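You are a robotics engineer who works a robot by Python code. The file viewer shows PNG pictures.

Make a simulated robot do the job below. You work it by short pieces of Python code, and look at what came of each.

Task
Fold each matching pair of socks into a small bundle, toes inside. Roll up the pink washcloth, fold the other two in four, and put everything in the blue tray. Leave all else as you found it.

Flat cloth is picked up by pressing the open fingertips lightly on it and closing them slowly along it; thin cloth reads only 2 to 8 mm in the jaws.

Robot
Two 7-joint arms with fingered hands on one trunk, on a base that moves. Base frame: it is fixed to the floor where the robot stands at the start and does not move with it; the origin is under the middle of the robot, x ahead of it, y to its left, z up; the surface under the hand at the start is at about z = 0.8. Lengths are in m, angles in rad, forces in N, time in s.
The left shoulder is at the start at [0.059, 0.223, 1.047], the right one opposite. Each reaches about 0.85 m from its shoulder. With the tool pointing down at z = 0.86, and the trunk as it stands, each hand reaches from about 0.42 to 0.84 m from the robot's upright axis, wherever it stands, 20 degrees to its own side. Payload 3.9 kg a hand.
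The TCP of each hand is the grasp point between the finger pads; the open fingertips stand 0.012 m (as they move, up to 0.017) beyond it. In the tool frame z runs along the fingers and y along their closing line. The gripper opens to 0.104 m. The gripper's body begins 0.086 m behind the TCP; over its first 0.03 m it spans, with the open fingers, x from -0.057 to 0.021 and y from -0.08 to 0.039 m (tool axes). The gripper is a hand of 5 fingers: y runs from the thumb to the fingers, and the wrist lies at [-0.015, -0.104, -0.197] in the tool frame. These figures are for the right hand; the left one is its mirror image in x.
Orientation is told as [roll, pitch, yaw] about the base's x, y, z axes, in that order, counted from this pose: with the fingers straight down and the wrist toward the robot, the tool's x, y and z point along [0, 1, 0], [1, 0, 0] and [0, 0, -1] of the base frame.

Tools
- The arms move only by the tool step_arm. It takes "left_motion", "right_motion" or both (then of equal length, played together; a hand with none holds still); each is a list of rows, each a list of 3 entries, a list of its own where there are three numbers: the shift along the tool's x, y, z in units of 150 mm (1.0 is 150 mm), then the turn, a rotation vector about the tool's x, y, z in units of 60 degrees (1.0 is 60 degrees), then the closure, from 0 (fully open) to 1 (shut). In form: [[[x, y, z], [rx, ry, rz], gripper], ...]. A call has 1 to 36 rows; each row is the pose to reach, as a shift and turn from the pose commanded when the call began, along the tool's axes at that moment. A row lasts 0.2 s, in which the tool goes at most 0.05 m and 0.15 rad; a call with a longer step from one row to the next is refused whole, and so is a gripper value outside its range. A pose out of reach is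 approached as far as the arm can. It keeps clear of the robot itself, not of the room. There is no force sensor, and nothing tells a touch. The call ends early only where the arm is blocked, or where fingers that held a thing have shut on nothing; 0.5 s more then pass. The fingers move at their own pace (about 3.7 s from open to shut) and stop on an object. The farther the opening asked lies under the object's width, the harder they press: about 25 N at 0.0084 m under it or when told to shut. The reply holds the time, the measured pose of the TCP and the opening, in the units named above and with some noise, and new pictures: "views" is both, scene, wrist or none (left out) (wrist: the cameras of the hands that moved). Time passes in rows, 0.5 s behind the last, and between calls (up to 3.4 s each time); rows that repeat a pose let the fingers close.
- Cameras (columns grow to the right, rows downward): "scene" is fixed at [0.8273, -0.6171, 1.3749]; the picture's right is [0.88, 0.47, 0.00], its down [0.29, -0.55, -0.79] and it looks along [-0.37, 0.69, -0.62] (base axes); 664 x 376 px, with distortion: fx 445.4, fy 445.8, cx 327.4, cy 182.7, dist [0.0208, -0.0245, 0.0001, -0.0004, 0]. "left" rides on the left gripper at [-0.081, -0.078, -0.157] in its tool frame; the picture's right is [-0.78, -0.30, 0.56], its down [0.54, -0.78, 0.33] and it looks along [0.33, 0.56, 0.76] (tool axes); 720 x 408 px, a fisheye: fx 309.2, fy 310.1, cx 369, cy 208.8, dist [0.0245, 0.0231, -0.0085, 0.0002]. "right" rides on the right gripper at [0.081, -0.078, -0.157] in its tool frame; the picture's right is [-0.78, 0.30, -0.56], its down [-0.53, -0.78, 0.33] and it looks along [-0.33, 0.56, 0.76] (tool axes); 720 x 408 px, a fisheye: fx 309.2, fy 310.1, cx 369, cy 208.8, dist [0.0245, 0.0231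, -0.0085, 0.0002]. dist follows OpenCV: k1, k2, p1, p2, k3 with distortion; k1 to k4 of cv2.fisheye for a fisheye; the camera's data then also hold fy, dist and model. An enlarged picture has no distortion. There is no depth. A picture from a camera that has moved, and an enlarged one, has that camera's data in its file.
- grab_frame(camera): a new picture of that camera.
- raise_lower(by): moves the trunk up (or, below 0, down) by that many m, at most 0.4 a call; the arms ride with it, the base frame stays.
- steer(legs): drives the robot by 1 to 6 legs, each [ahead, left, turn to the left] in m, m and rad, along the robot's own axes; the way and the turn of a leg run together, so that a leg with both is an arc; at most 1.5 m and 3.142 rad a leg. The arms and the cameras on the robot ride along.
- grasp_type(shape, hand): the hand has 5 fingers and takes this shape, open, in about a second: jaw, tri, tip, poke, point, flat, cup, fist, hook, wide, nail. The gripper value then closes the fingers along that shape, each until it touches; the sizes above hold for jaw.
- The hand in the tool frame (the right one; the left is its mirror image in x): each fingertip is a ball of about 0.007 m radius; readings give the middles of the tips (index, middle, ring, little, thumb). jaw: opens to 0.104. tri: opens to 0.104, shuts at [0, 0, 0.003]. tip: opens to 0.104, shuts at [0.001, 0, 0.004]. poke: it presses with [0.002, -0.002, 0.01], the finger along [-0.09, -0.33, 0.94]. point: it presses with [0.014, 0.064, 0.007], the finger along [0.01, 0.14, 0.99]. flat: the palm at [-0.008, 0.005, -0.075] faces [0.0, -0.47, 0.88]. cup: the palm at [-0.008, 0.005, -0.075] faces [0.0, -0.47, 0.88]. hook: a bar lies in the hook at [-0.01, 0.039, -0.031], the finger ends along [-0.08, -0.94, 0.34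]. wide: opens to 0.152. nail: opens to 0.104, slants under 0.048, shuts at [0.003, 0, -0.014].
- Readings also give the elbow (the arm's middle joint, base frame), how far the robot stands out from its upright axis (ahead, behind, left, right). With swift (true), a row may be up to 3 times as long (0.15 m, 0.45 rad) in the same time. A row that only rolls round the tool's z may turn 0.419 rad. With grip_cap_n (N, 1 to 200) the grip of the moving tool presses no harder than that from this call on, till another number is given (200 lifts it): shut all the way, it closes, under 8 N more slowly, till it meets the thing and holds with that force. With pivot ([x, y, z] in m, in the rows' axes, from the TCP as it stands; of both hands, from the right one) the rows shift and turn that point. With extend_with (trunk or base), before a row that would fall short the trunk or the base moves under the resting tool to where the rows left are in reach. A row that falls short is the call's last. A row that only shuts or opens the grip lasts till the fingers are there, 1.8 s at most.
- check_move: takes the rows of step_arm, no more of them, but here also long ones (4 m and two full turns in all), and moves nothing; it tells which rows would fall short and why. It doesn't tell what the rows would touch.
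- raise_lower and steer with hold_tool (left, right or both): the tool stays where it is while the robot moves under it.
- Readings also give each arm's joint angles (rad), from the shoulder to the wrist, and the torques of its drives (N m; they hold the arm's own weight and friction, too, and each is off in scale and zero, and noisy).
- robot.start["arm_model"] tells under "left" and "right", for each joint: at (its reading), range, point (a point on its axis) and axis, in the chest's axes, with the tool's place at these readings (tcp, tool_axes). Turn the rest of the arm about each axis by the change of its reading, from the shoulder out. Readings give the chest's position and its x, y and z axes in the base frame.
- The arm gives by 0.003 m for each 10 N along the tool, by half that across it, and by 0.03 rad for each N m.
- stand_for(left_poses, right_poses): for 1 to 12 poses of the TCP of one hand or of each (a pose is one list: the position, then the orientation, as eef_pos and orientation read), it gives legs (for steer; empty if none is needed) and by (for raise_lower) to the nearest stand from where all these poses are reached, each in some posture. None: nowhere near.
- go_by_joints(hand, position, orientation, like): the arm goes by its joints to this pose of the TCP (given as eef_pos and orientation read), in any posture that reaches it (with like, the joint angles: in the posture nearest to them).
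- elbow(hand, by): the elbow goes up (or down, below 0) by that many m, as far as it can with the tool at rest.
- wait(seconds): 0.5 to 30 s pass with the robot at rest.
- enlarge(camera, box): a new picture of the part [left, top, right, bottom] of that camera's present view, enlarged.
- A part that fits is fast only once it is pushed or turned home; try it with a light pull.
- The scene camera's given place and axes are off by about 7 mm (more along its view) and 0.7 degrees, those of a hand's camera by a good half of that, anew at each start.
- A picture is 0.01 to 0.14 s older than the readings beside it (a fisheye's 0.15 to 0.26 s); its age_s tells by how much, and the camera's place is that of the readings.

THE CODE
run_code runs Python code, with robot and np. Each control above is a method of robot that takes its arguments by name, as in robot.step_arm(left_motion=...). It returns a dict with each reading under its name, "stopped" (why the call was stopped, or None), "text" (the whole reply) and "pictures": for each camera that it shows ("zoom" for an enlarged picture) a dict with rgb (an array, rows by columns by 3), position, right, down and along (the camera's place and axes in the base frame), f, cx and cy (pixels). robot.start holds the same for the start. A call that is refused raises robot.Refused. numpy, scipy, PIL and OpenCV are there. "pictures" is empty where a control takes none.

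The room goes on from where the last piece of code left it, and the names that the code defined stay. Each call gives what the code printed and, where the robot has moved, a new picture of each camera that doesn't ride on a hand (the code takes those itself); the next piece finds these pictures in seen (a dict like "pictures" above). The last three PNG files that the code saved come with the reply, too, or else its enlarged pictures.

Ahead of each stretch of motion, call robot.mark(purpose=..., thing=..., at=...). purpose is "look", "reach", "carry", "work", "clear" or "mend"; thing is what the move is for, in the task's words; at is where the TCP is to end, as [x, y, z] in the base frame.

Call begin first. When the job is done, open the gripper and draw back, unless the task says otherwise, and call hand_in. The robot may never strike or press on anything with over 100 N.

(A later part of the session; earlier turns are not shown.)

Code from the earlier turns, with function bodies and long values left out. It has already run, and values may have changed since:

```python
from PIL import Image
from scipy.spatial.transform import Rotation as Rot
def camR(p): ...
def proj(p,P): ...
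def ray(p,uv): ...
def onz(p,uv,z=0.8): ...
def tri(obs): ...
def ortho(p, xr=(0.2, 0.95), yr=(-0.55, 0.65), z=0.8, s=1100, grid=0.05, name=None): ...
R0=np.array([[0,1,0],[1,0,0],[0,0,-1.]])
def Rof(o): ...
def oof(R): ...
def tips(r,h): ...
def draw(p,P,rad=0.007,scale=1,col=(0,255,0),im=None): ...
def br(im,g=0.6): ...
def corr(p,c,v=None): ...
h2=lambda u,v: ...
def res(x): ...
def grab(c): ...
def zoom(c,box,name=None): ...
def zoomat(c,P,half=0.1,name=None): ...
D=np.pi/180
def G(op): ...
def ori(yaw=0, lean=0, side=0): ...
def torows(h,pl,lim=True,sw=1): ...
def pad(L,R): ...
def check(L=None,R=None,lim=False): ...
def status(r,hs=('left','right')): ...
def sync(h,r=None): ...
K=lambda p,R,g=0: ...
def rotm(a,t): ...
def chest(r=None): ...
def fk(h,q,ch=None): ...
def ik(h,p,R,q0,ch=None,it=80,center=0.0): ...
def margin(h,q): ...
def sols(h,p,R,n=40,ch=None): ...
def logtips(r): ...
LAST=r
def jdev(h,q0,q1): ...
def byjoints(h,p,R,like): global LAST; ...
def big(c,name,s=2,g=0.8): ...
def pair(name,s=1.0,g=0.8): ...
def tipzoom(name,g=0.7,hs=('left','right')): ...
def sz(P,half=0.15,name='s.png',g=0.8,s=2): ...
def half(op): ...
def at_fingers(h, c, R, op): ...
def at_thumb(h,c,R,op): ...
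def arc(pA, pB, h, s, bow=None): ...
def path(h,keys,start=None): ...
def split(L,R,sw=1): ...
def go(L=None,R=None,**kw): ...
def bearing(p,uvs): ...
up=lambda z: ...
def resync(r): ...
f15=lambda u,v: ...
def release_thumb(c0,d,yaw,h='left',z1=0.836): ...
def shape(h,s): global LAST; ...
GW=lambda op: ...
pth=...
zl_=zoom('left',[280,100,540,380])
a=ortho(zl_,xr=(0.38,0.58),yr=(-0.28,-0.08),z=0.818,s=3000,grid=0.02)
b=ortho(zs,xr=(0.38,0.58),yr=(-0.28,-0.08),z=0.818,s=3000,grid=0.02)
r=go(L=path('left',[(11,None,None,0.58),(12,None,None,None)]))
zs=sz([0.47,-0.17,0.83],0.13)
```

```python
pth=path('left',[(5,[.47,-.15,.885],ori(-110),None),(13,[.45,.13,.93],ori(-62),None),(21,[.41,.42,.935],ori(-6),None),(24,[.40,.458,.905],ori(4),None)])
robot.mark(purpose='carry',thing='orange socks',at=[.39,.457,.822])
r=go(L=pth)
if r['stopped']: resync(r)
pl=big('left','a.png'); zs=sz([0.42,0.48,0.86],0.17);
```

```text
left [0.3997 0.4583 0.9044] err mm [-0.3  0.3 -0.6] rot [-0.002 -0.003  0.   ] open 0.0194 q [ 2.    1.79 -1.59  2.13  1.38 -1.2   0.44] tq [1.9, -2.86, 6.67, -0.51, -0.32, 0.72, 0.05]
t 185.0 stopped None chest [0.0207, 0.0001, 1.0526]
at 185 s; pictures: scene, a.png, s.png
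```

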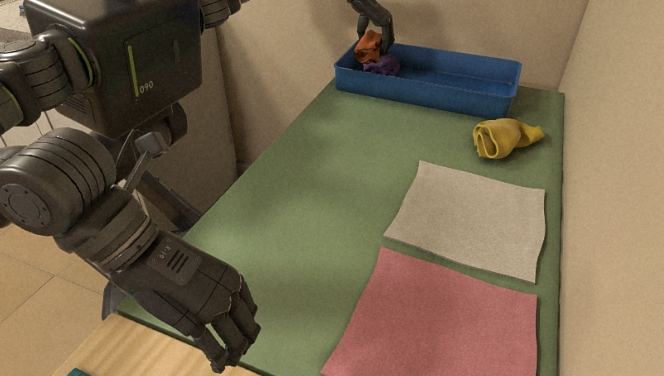

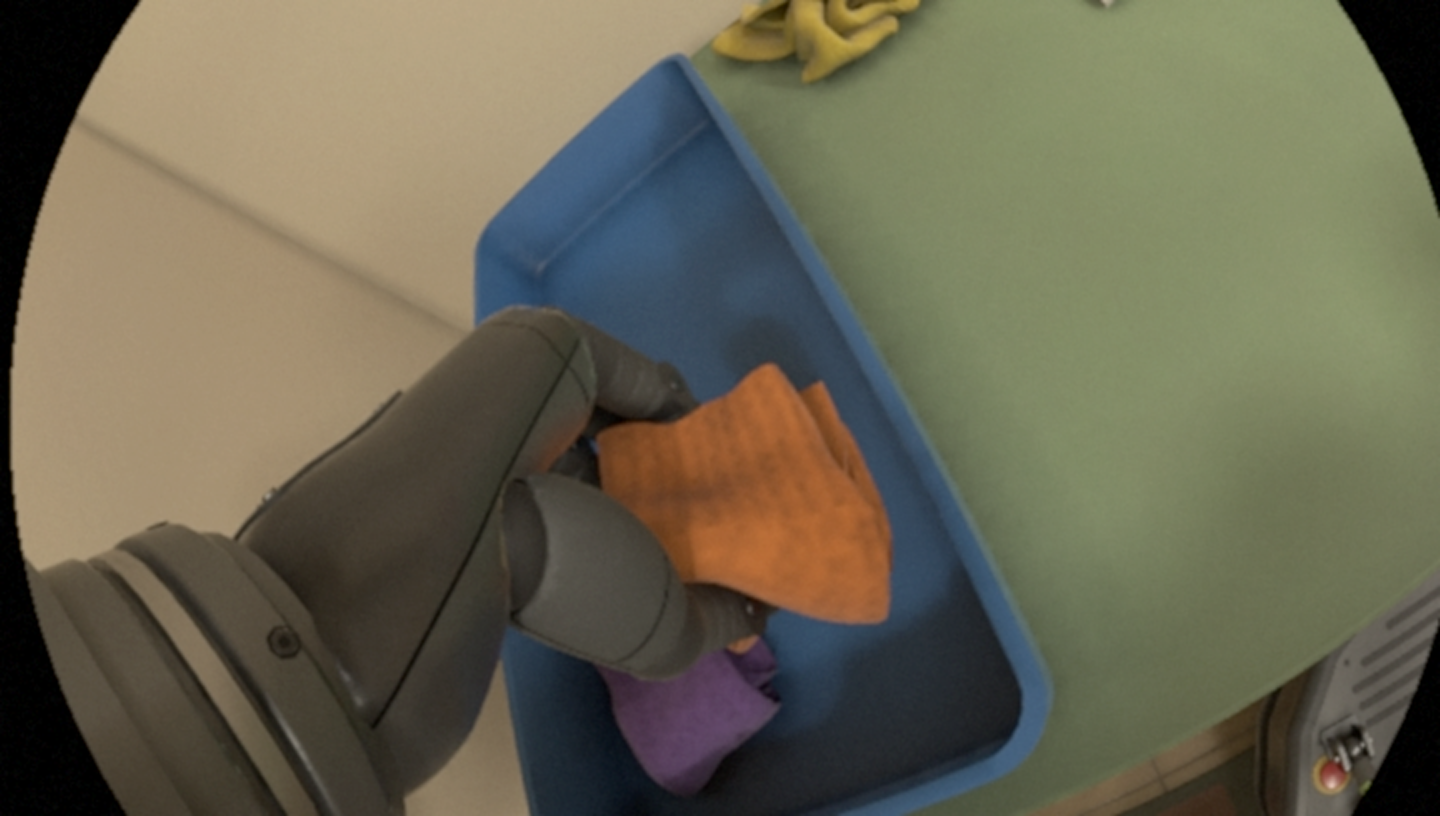

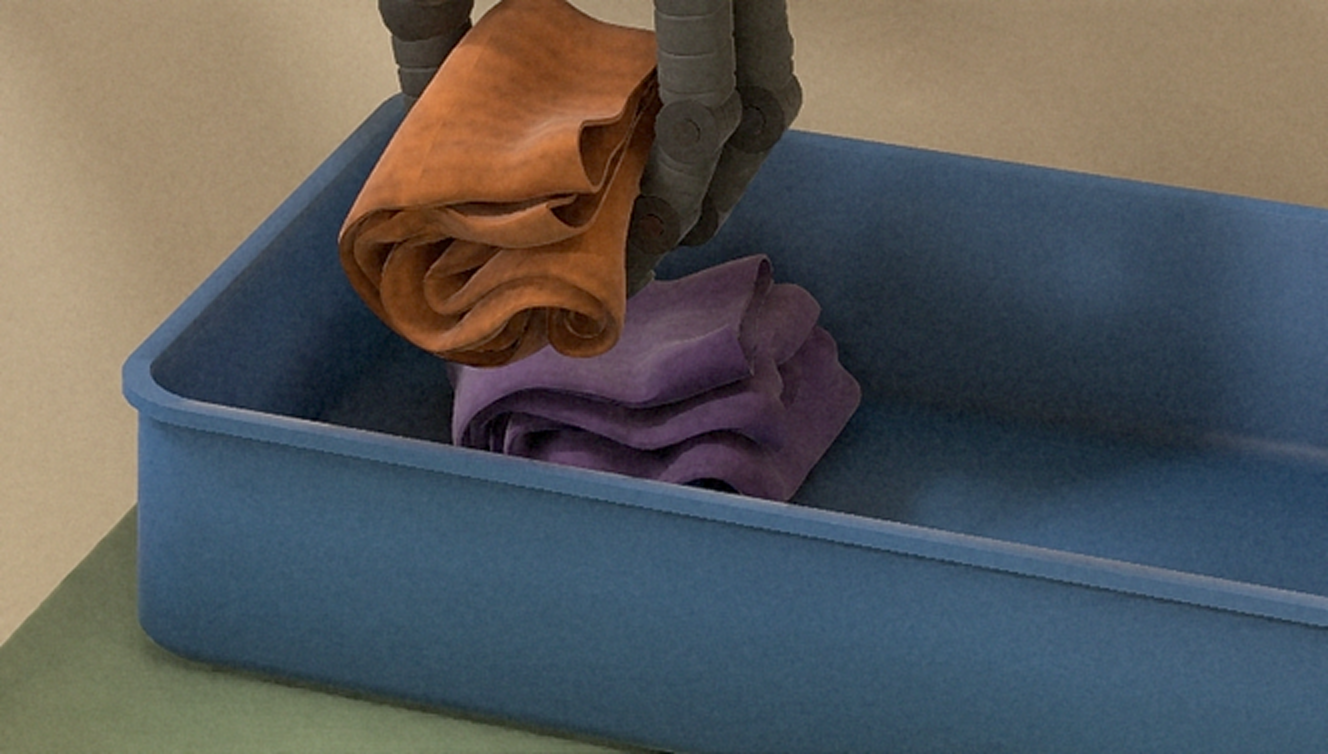

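```python
r=go(L=path('left',[(4,[.398,.462,.852],None,None),(8,[.392,.459,.823],None,None),(9,None,None,0.8),(21,[.394,.459,.823],None,0.36),(22,None,None,None)]))
if r['stopped']: resync(r)
tipzoom('a0.png',hs=('left',))
robot.mark(purpose='clear',thing='orange socks',at=[.42,.45,.94])
r=go(L=path('left',[(4,[.394,.457,.89],None,None),(7,[.40,.44,.94],None,None)]))
pl=big('left','a.png'); zs=sz([0.42,0.50,0.83],0.15);
```

```text
left [0.394  0.4593 0.8227] err mm [ 0.   0.3 -0.3] rot [-0.002 -0.002  0.   ] open 0.0949 q [ 1.9   1.83 -1.78  2.15  1.21 -0.95  0.49] tq [1.46, -1.37, 6.77, 0.28, -0.25, 0.67, 0.07]
t 192.9 stopped None chest [0.0208, 0.0001, 1.0523]
left [0.4001 0.44   0.9399] err mm [ 0.1  0.  -0.1] rot [-0.002 -0.002  0.   ] open 0.0948 q [ 1.99  1.74 -1.46  2.14  1.43 -1.31  0.49] tq [2.35, -1.77, 6.16, -0.9, -0.32, 0.79, -0.05]
t 194.9 stopped None chest [0.0209, 0.0001, 1.0523]
at 195 s; pictures: scene, a0.png, a.png, s.png
```

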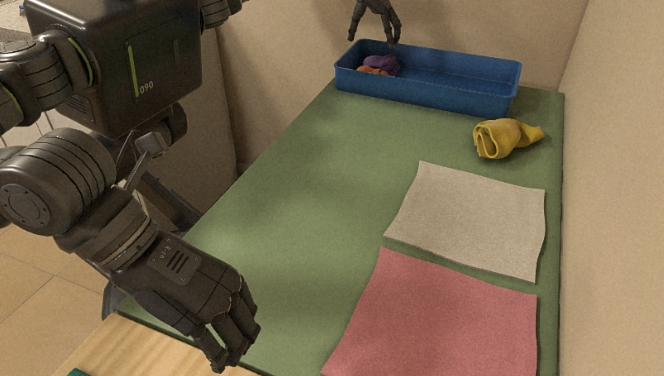

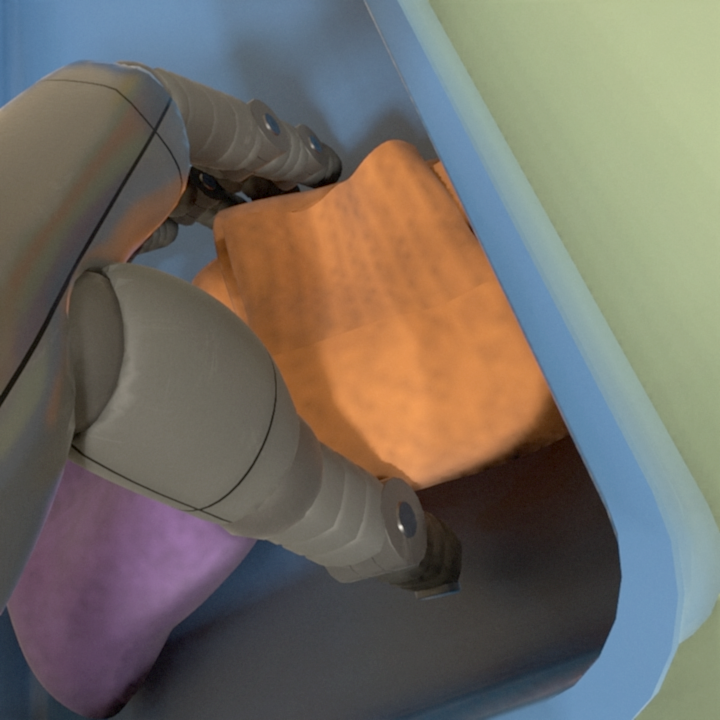

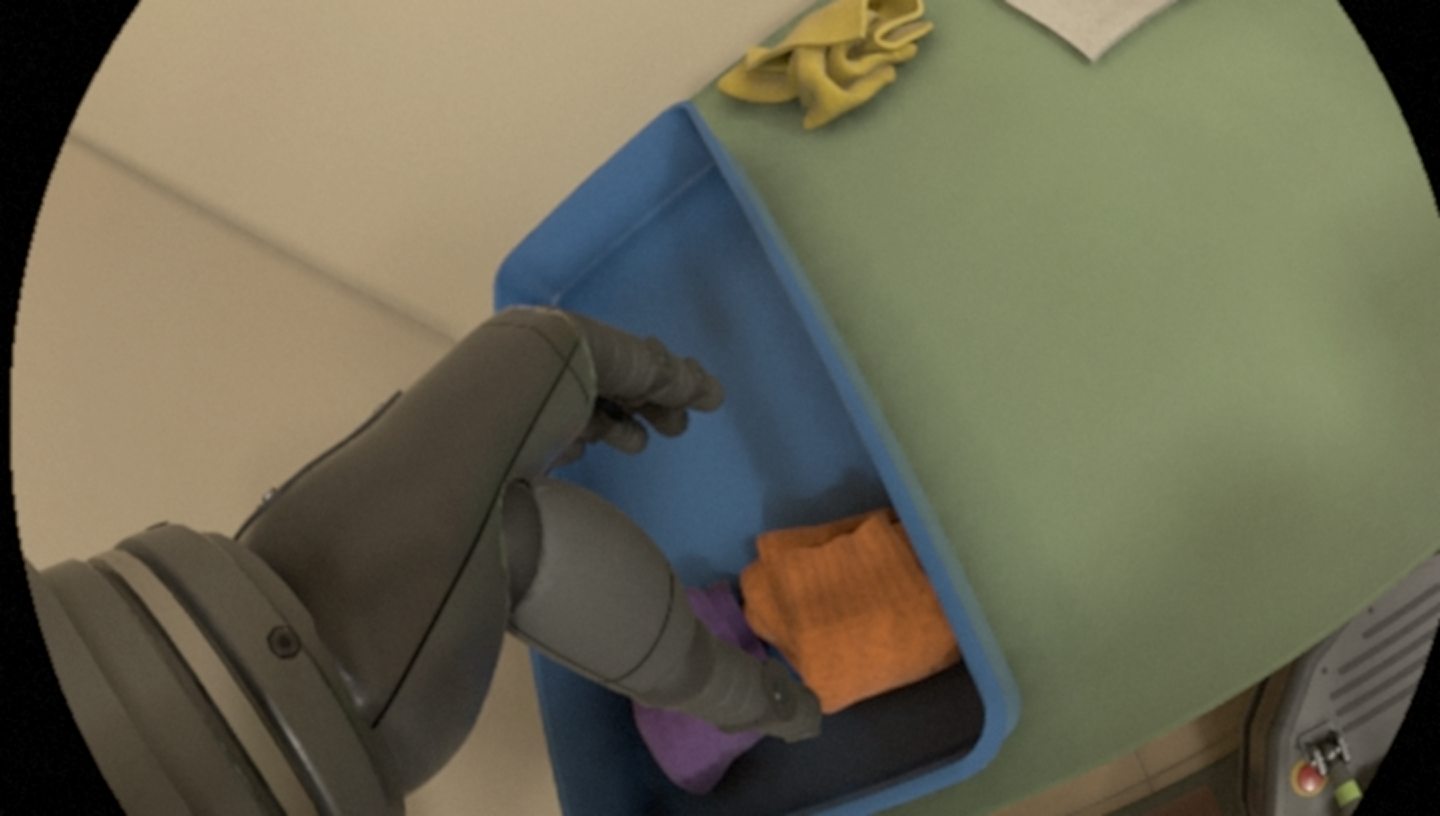

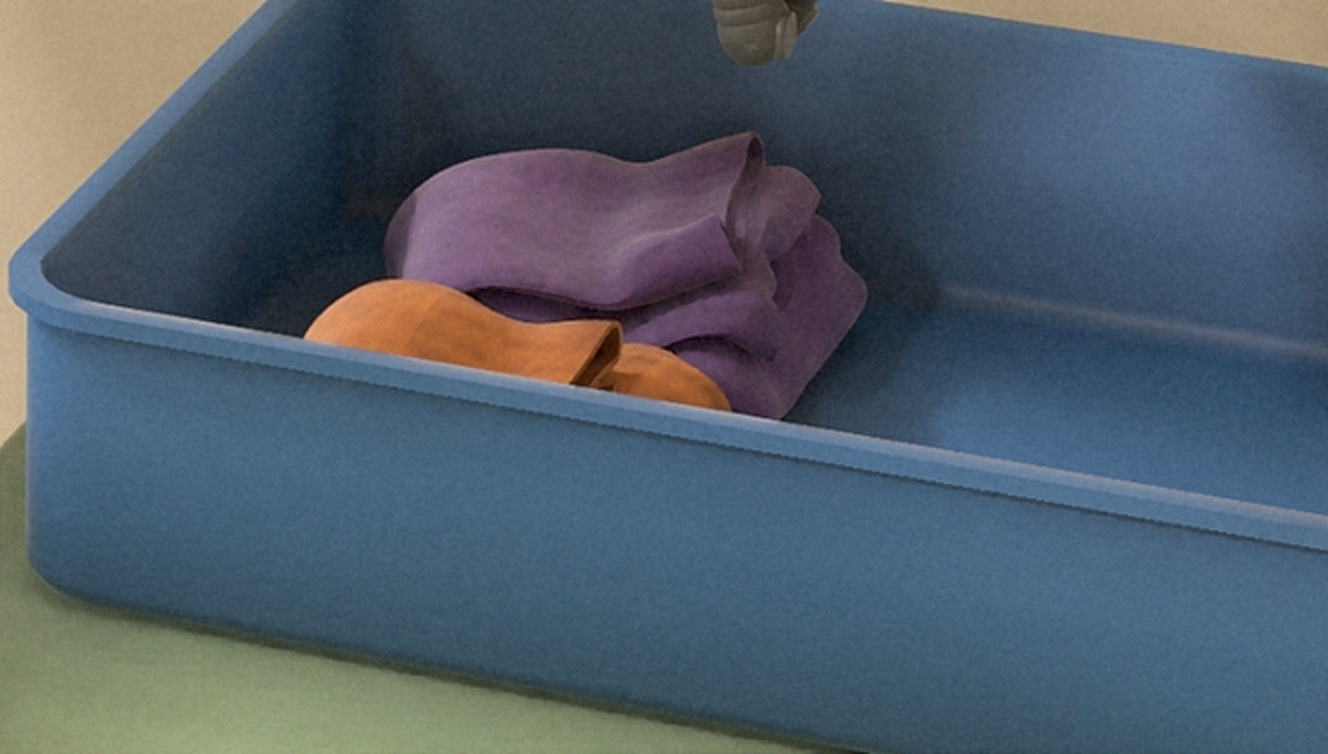

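```python
robot.mark(purpose='reach',thing='pink washcloth',at=[.68,-.14,.815])
shape('left','jaw')
r=robot.steer(legs=[[0.06,-0.26,0.075]],hold_tool='right'); LAST=r; resync(r); print(r['text'])
```

```text
jaw 0.0972 [[-0.0063, 0.0545, 0.0036], [0.01, 0.059, 0.0043], [0.0273, 0.0602, 0.0012], [0.0432, 0.0567, -0.0186], [-0.0007, -0.0606, 0.0016]]
clock: 201.7
left_eef_pos: [0.4387, 0.2127, 0.9394]
left_orientation: [-0.002, -0.002, 0.134]
left_opening: 0.0972
left_shape: jaw
left_fingertips: [[-0.0063, 0.0544, 0.0046], [0.01, 0.059, 0.0043], [0.0273, 0.0602, 0.0012], [0.0432, 0.0567, -0.0186], [-0.0007, -0.0606, 0.0016]]
left_joint angles: [1.988, 1.737, -1.456, 2.143, 1.431, -1.312, 0.49]
left_joint torques: [2.58, -1.89, 6.44, -0.63, -0.34, 0.69, 0.02]
left_elbow: [0.058, 0.297, 1.04]
right_eef_pos: [0.5764, -0.4184, 0.9417]
right_orientation: [0.002, 0.002, 0.197]
right_opening: 0.0303
right_shape: jaw
right_fingertips: [[0.006, 0.0216, 0.0038], [-0.0112, 0.0213, 0.0045], [-0.0286, 0.0221, -0.0002], [-0.0425, 0.0239, -0.0123], [0.0001, -0.023, 0.0036]]
right_joint angles: [1.854, 0.995, -1.374, 2.105, 1.236, -1.426, 0.986]
right_joint torques: [12.75, -0.63, 6.91, -0.81, -0.59, 0.44, -0.04]
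right_elbow: [0.353, -0.723, 1.071]
trunk travel left (down, up): [-0.171, 0.221]
robot x, y, heading: [0.0655, -0.25, 0.067]
stands out: [0.56, 0.43, 0.61, 0.56]
chest position: [0.0891, -0.2511, 1.0521]
chest axes: [[0.9827, 0.0645, -0.1736], [-0.0656, 0.9978, -0.0009], [0.1731, 0.0122, 0.9848]]
at 202 s; pictures: scene
```

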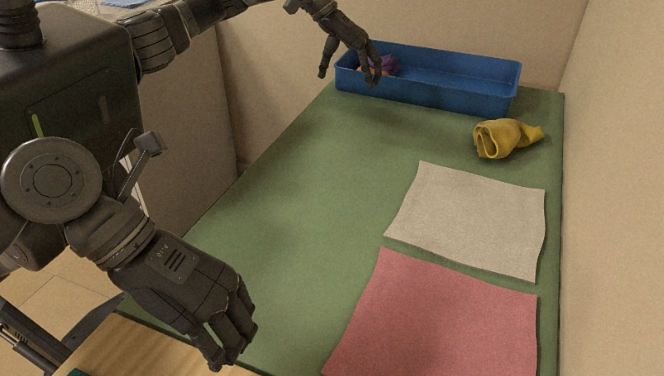

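```python
pr=grab('right'); ps=zoom('scene',[280,150,600,376])
a=ortho(pr,xr=(0.6,0.98),yr=(-0.40,-0.02),z=0.805,s=1900,grid=0.02); b=ortho(ps,xr=(0.6,0.98),yr=(-0.40,-0.02),z=0.805,s=1900,grid=0.02)
Image.fromarray(br(np.hstack([a,b]),0.8)).save('a.png')
big('right','b.png');
```

```text
at 204 s; pictures: a.png, b.png
```

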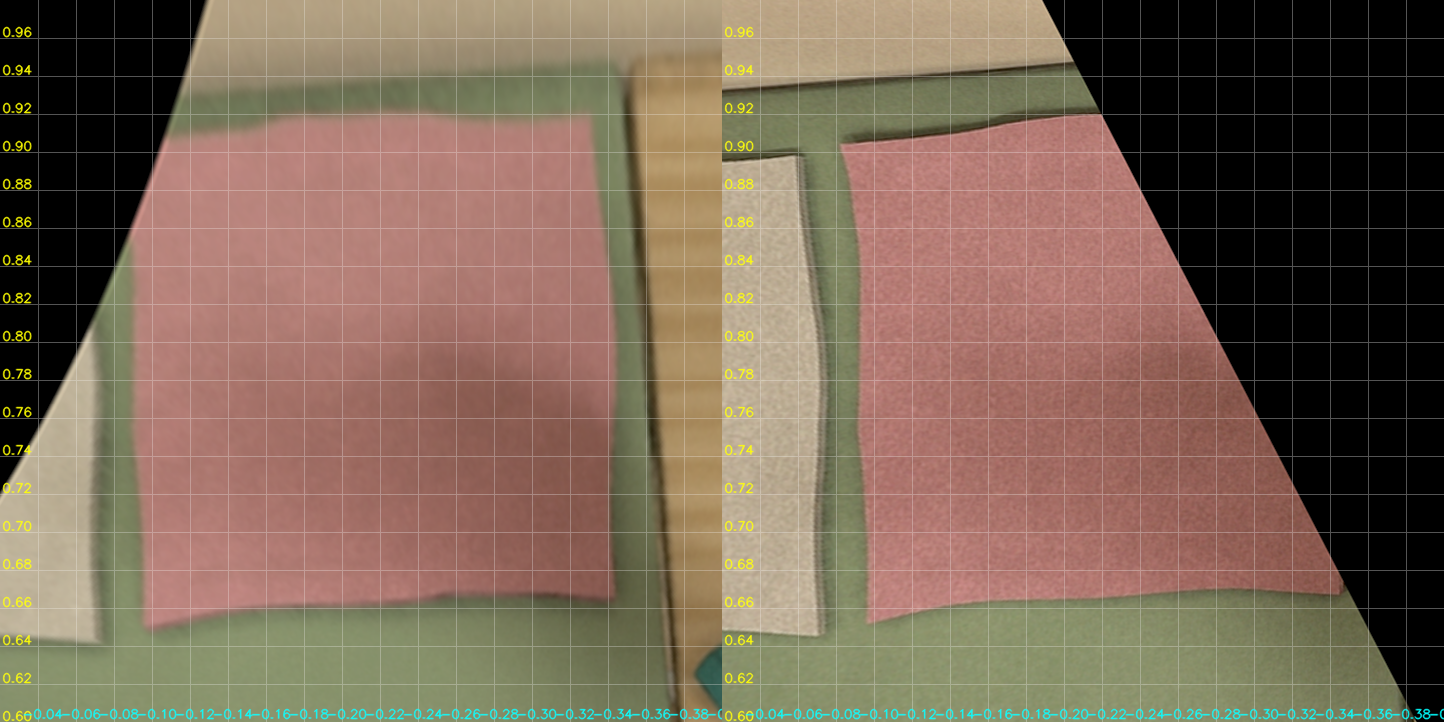

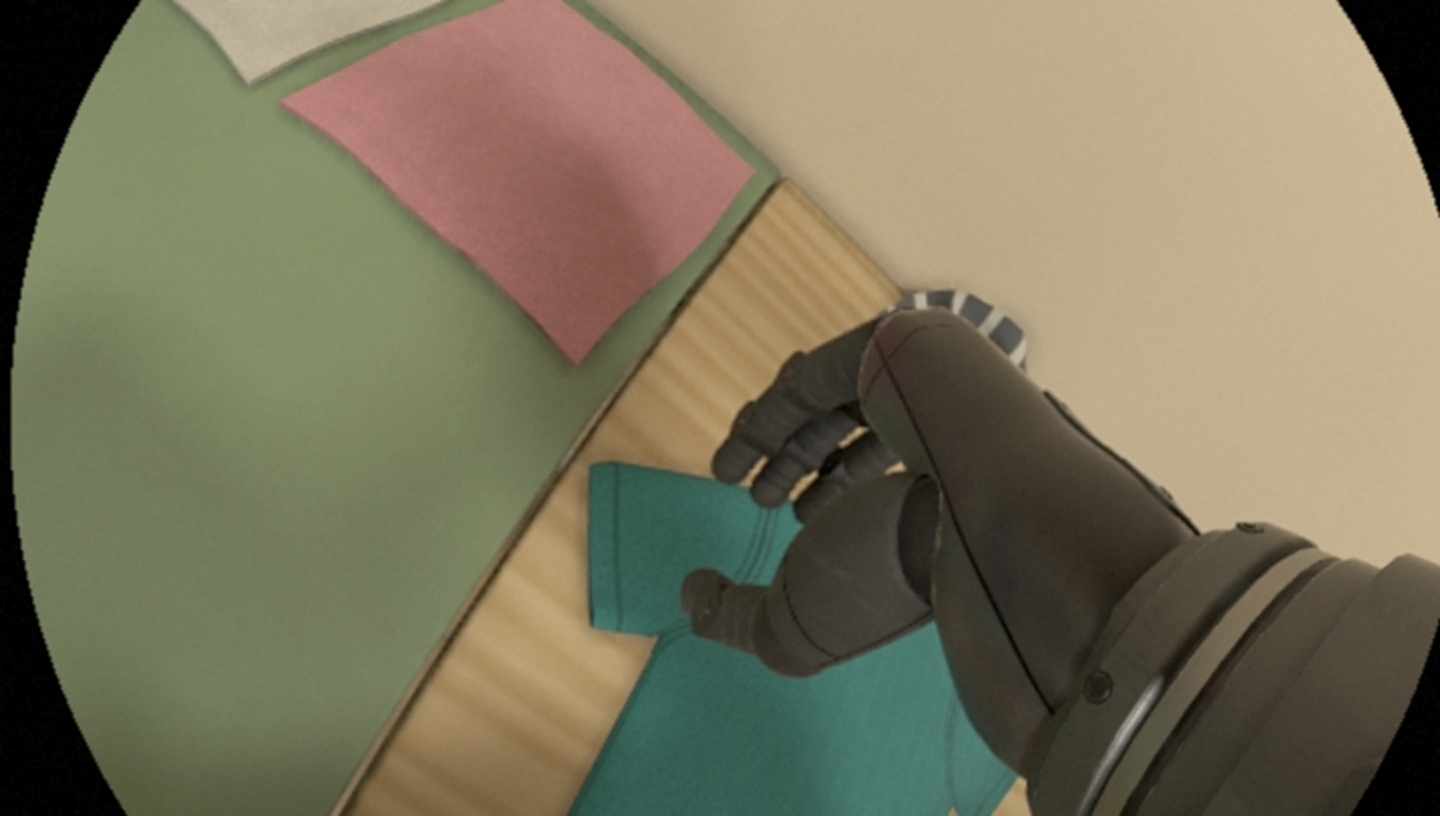

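```python
def Rz(a): return Rot.from_euler('z',a*D).as_matrix()
def Ry(a): return Rot.from_euler('y',a*D).as_matrix()
def Rx(a): return Rot.from_euler('x',a*D).as_matrix()
SG={'left':1,'right':-1}
def two(h,lean,yaw0=3,toe=16,side=5):
    return Rz(yaw0)@Ry(-lean)@Rz(-SG[h]*toe)@Rx(-SG[h]*side)@R0
O=np.array([.664,-.219,0]); ex=Rz(3)@np.array([1.,0,0]); ey=Rz(3)@np.array([0,1.,0])
def loc(h,x,z,w=0.08): return O+x*ex+SG[h]*w*ey+up(z)
seq=[(0.025,.86,4),(0.025,.8135,4),(-0.09,.82,4),(-0.07,.835,-45),(-0.06,.825,35),(0.0,.825,-45),(0.0,.825,35),(0.06,.825,-45)]
check(L=[K(loc('left',x,z),two('left',l)) for x,z,l in seq],R=[K(loc('right',x,z),two('right',l)) for x,z,l in seq]);
seq=[(0.025,.86,4)]
for w in [.075,.07,.06,.05]:
    r=robot.check_move(left_motion=torows('left',[K(loc('left',.025,.86,w),two('left',4))],False),right_motion=torows('right',[K(loc('right',.025,.86,w),two('right',4))],False)); print(w,r['text'].split('\n')[0])
```

```text
left hand would fall short: row 8 (row 8: the arm is stretched; short by 0.008 m and 0.192 rad; the last pose is in reach with the trunk moved by -0.15 m; with extend_with the robot looks for a place from which the rows are in reach)
right hand would fall short: row 8 (row 8: the arm is stretched; short by 0.008 m and 0.157 rad; the last pose is in reach with the trunk moved by -0.1 m; with extend_with the robot looks for a place from which the rows are in reach)
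left fingertips at the last pose, as now bent (base frame): [[0.756, -0.156, 0.786], [0.759, -0.14, 0.779], [0.763, -0.124, 0.776], [0.777, -0.106, 0.788], [0.678, -0.122, 0.865]]
right fingertips at the last pose, as now bent (base frame): [[0.739, -0.285, 0.808], [0.742, -0.301, 0.804], [0.748, -0.317, 0.802], [0.761, -0.331, 0.805], [0.711, -0.304, 0.838]]
0.075 every row is in reach
0.07 every row is in reach
0.06 every row is in reach
0.05 every row is in reach
at 207 s; pictures: scene
```

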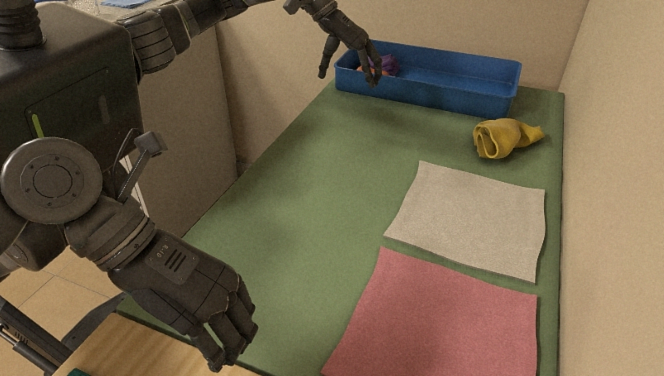

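```python
def both(keys,w=0.08,**kw):
    # keys: (row, x, z, lean, grip) in the cloth's frame, mirrored for the two hands
    return {('L' if h=='left' else 'R'):path(h,[(t,None if x is None else loc(h,x,z,w),None if l is None else two(h,l,**kw),g) for t,x,z,l,g in keys]) for h in['left','right']}
robot.mark(purpose='reach',thing='pink washcloth',at=list(loc('right',.0235,.8135)))
r=go(L=path('left',[(7,[.57,.0,.93],ori(-5),G(0.06)),(14,loc('left',.02,.86),two('left',2),G(0.028)),(18,loc('left',.0235,.8135),None,None),(19,None,None,None)]),
     R=path('right',[(14,loc('right',.02,.86),two('right',2),G(0.028)),(18,loc('right',.0235,.8135),None,None),(19,None,None,None)]),grip_cap_n=12)
print(tips(r,'left').round(4),tips(r,'right').round(4))
tipzoom('a.png'); zs=sz([0.68,-0.22,0.83],0.17);
```

```text
left [ 0.6841 -0.1386  0.815 ] err mm [ 0.8 -0.7  1.5] rot [-0.001  0.001  0.   ] open 0.0277 q [ 1.67  0.56 -1.58  1.58  1.05 -0.99  0.9 ] tq [13.04, 0.8, 5.92, -0.18, -0.28, 0.2, -0.05]
right [ 0.6922 -0.2983  0.8148] err mm [ 0.5 -0.6  1.3] rot [0.001 0.001 0.003] open 0.0289 q [ 1.61  0.59 -1.49  1.61  1.   -1.04  0.88] tq [15.34, 0.26, 5.98, 0.46, -0.21, 0.12, -0.14]
t 210.9 stopped None chest [0.0908, -0.2518, 1.0519]
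[[ 0.7028 -0.15    0.8123]
 [ 0.7066 -0.133   0.8102]
 [ 0.7105 -0.1169  0.813 ]
 [ 0.7172 -0.1017  0.825 ]
 [ 0.6626 -0.134   0.8105]] [[ 0.7098 -0.2852  0.812 ]
 [ 0.7163 -0.3015  0.811 ]
 [ 0.7225 -0.318   0.8135]
 [ 0.7287 -0.3315  0.8245]
 [ 0.6722 -0.305   0.8109]]
at 211 s; pictures: scene, a.png, s.png
```

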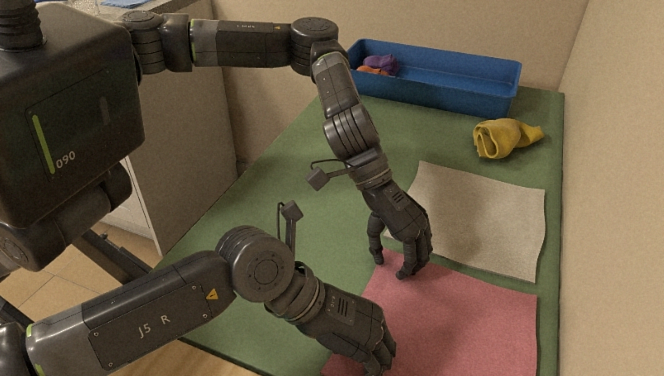

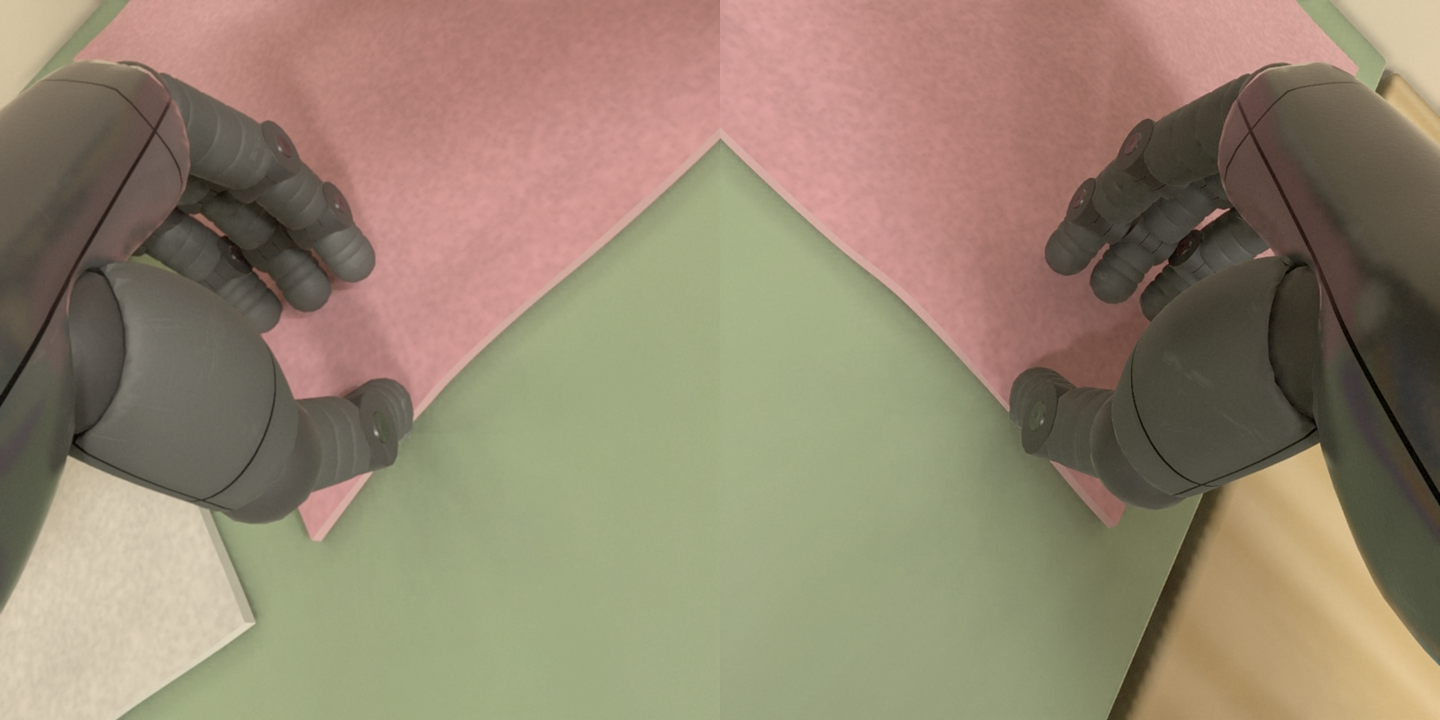

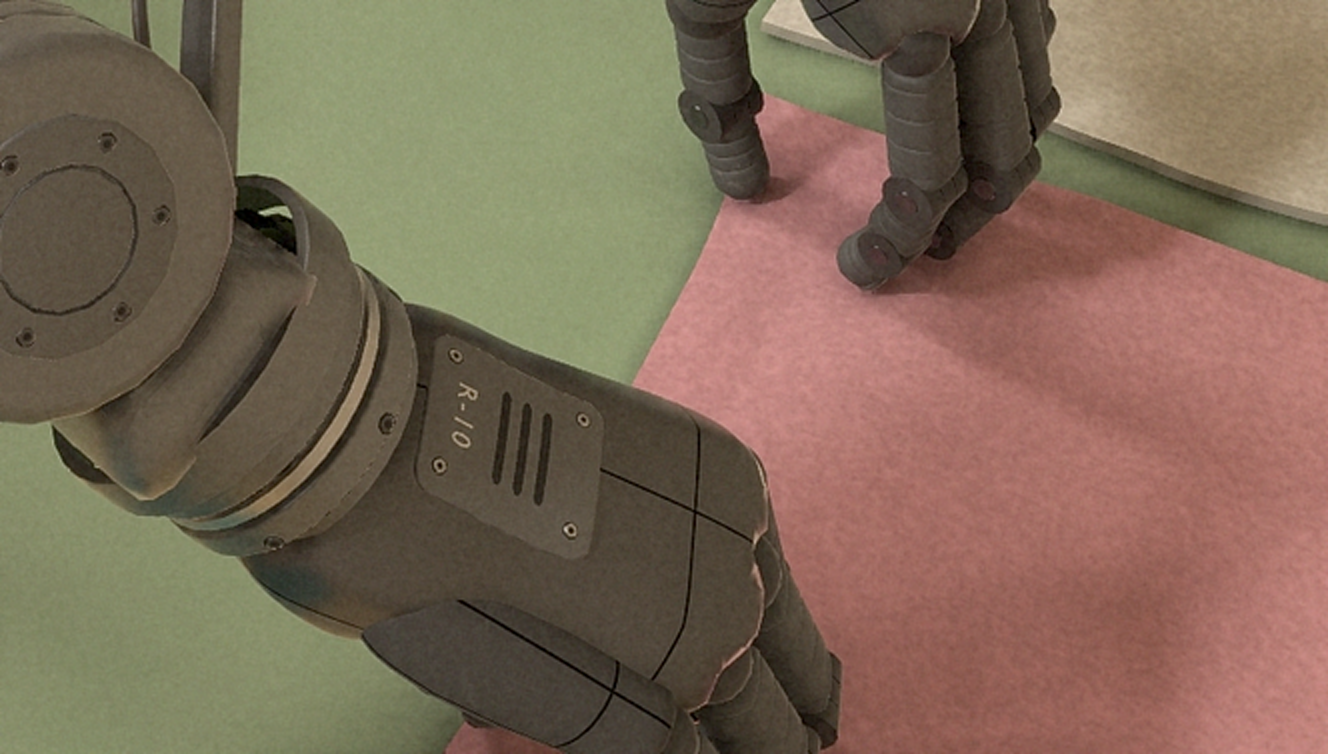

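```python
r=go(**both([(8,.0205,.8130,None,0.99),(10,None,None,None,1.0)]))
print(r['left_fingertips'],r['right_fingertips'])
tipzoom('a.png'); zs=sz([0.68,-0.2,0.83],0.17);
```

```text
left [ 0.6813 -0.1389  0.8139] err mm [ 1.  -0.9  0.9] rot [-0.001  0.001  0.   ] open 0.0094 q [ 1.67  0.57 -1.58  1.59  1.04 -0.99  0.91] tq [13.24, 1.58, 6.0, -0.26, -0.36, -0.02, -0.06]
right [ 0.6894 -0.2984  0.8143] err mm [ 0.7 -0.6  1.3] rot [0.001 0.001 0.003] open 0.0062 q [ 1.61  0.6  -1.49  1.62  1.   -1.05  0.89] tq [15.18, 1.0, 5.94, 0.75, -0.2, 0.02, -0.1]
t 213.9 stopped None chest [0.0913, -0.252, 1.0518]
[[-0.0054, 0.0114, 0.003], [0.0107, 0.0094, 0.0027], [0.0264, 0.0069, -0.0004], [0.043, 0.0082, -0.0121], [-0.001, -0.0026, 0.0002]] [[0.0051, 0.0092, 0.0041], [-0.011, 0.0102, 0.0032], [-0.028, 0.0057, -0.0001], [-0.0431, 0.0079, -0.0115], [0.0021, -0.0029, 0.0011]]
at 214 s; pictures: scene, a.png, s.png
```

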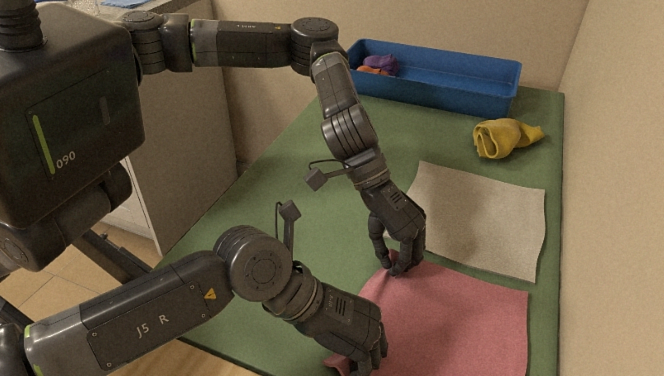

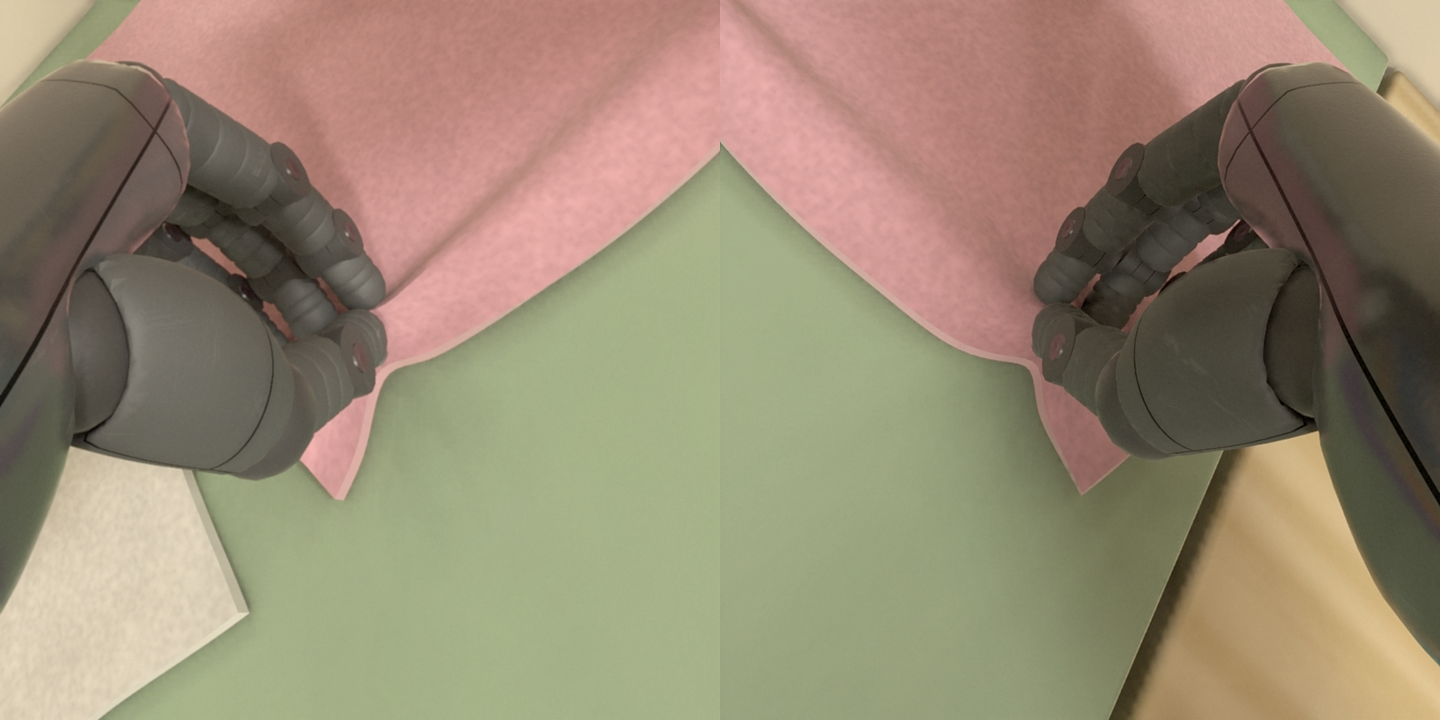

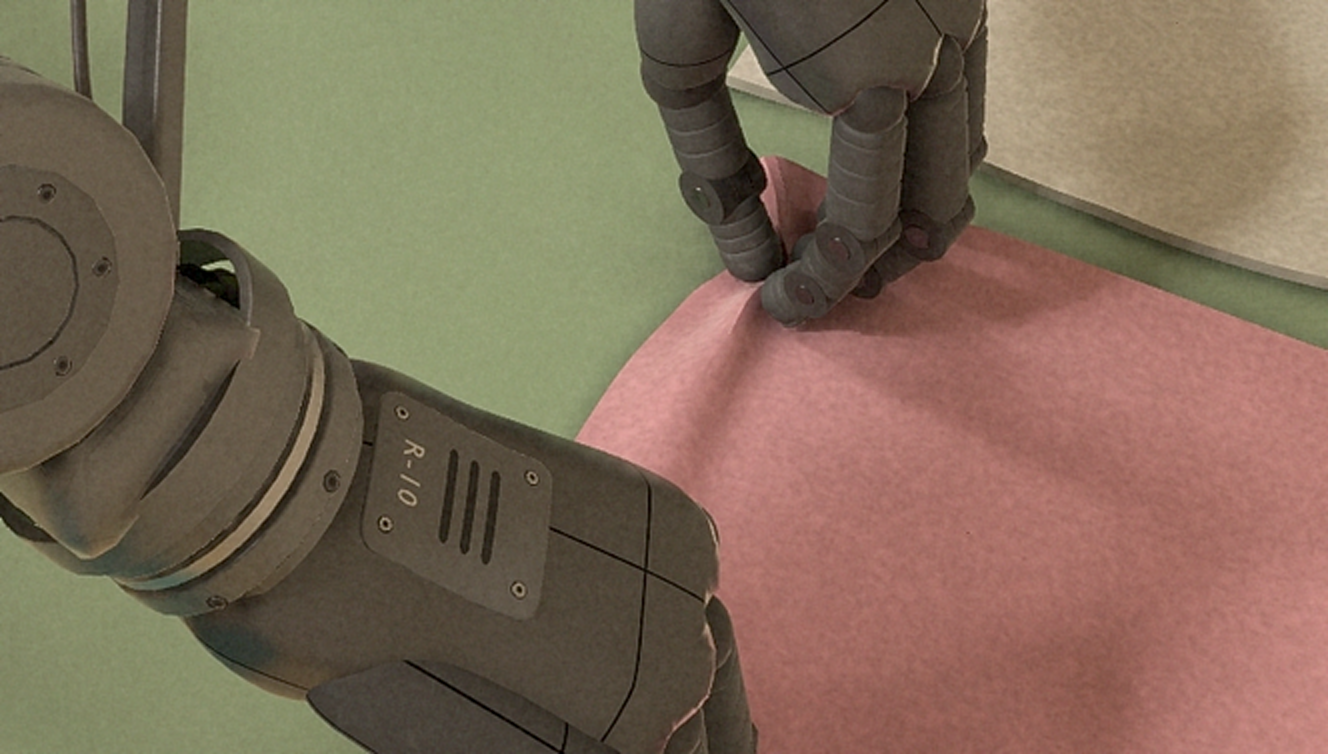

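```python
robot.mark(purpose='work',thing='pink washcloth',at=list(loc('right',-.10,.84)))
r=go(**both([(3,.012,.822,None,None),(10,-.085,.826,None,None),(14,-.105,.845,-10,None)]))
if r['stopped']: resync(r)
tipzoom('a.png'); zs=sz([0.6,-0.2,0.83],0.17);
```

```text
left [ 0.5556 -0.1454  0.8452] err mm [ 0.6 -0.8  0.2] rot [-0.002  0.002  0.002] open 0.0059 q [ 1.75  0.7  -1.55  1.95  1.24 -1.23  1.08] tq [12.53, 0.51, 6.77, -0.42, -0.35, 0.44, 0.01]
right [ 0.564  -0.3061  0.8445] err mm [ 0.7 -1.7 -0.5] rot [0.004 0.002 0.001] open 0.0029 q [ 1.65  0.72 -1.44  1.98  1.2  -1.3   1.06] tq [14.22, 0.82, 7.47, 0.4, -0.32, 0.5, -0.09]
t 217.8 stopped None chest [0.0907, -0.2519, 1.053]
at 218 s; pictures: scene, a.png, s.png
```

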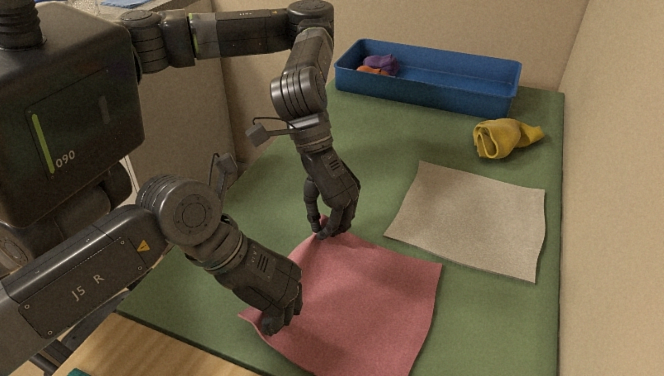

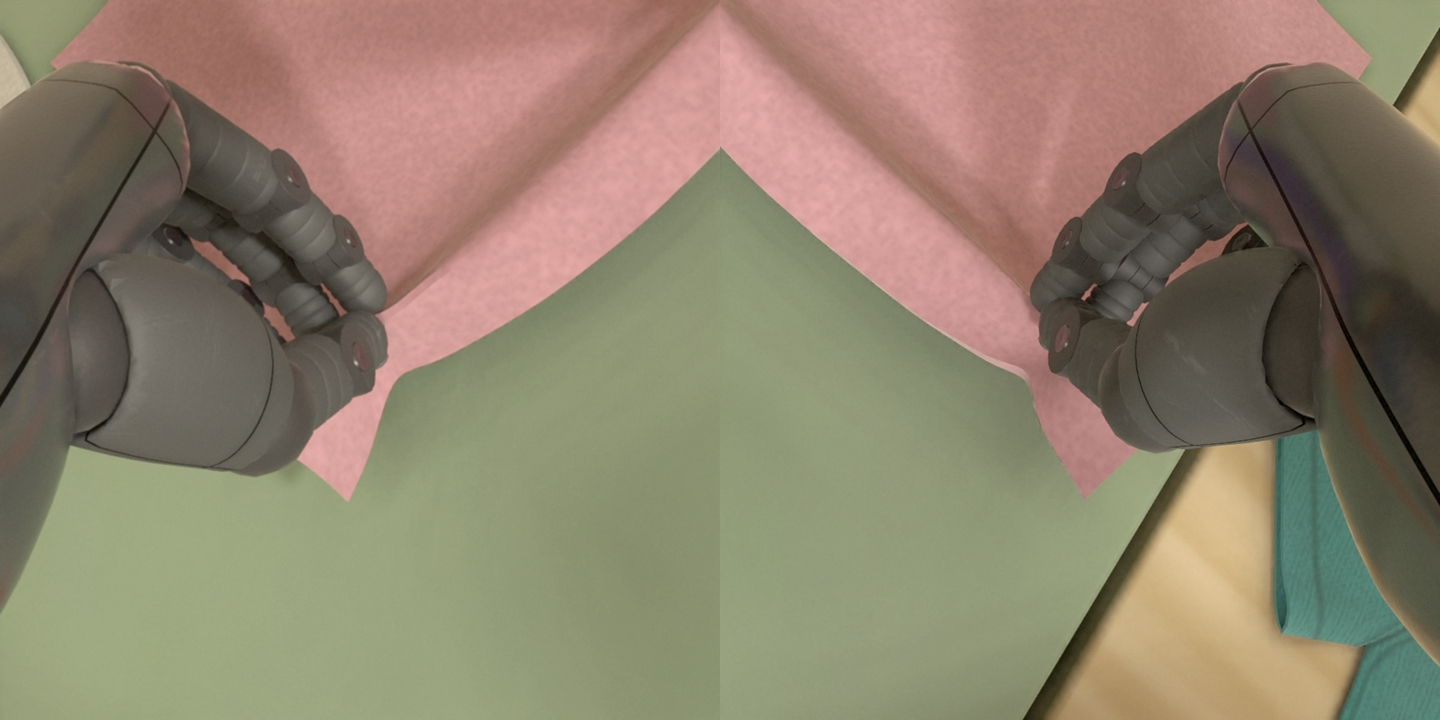

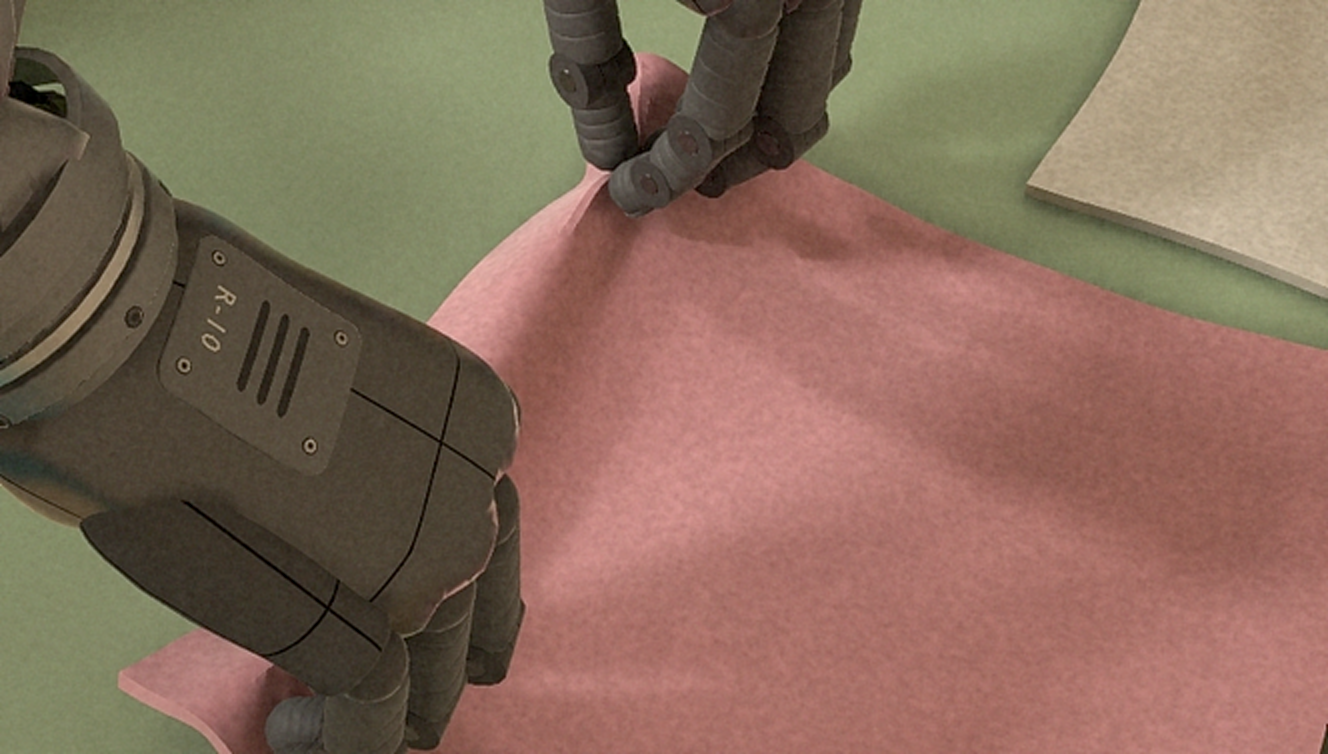

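```python
r=go(**both([(4,-.092,.853,-30,None),(7,-.068,.850,-46,None),(11,-.050,.833,-50,None)]))
if r['stopped']: resync(r)
tipzoom('a.png'); zs=sz([0.6,-0.22,0.83],0.17); pair('b.png');
```

```text
left [ 0.6006 -0.1431  0.8446] err mm [-9.3 -1.4 11.6] rot [ 0.002 -0.044 -0.002] open 0.0059 q [ 1.72  0.35 -1.51  1.06  1.84 -1.61  0.56] tq [16.54, 0.47, 5.94, 0.25, 0.25, 0.15, -0.01]
right [ 0.6082 -0.3035  0.8444] err mm [-10.1  -2.   11.4] rot [ 0.005 -0.045  0.   ] open 0.0 q [ 1.67  0.38 -1.41  1.1   1.76 -1.65  0.59] tq [18.69, 0.56, 6.04, 1.36, 0.28, 0.15, -0.06]
t 219.9 stopped stopped in row 9 (right hand): the held thing left the tool; the commanded pose is now the measured one chest [0.0926, -0.2518, 1.0515]
!!! clock: 219.9
left_eef_pos: [0.6006, -0.1431, 0.8446]
left_orientation: [-0.38, 0.787, -0.351]
left_opening: 0.0059
left_shape: jaw
left_fingertips: [[-0.006, 0.008, 0.0037], [0.0118, 0.0079, 0.0036], [0.0275, 0.005, -0.0002], [0.0419, 0.0071, -0.012], [-0.0012, -0.0008, 0.0]]
left_joint angles: [1.719, 0.346, -1.51, 1.058, 1.838, -1.609, 0.555]
left_joint torques: [16.54, 0.47, 5.94, 0.25, 0.25, 0.15, -0.01]
left_elbow: [0.422, 0.086, 1.038]
right_eef_pos: [0.6082, -0.3035, 0.8444]
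right_orientation: [0.382, 0.785, 0.456]
right_opening: 0.0
right_shape: jaw
right_fingertips: [[0.0065, 0.0061, 0.0038], [-0.011, 0.0035, 0.0033], [-0.0276, 0.0036, 0.0007], [-0.0419, 0.0056, -0.0117], [0.0001, -0.0036, 0.0036]]
right_joint angles: [1.667, 0.382, -1.408, 1.1, 1.763, -1.649, 0.593]
right_joint torques: [18.69, 0.56, 6.04, 1.36, 0.28, 0.15, -0.06]
right_elbow: [0.459, -0.555, 1.024]
left joints allow a turn about the tool's z of: [1.222, -1.222]
right joints allow a turn about the tool's z of: [1.222, -1.222]
trunk travel left (down, up): [-0.17, 0.221]
robot x, y, heading: [0.0655, -0.2499, 0.067]
stands out: [0.68, 0.42, 0.38, 0.4]
chest position: [0.0926, -0.2518, 1.0515]
chest axes: [[0.982, 0.0646, -0.1774], [-0.0656, 0.9978, 0.0001], [0.177, 0.0116, 0.9841]]
stopped in row 9 (right hand): the held thing left the tool; the commanded pose is now the measured one
at 220 s; pictures: scene, a.png, s.png, b.png
```

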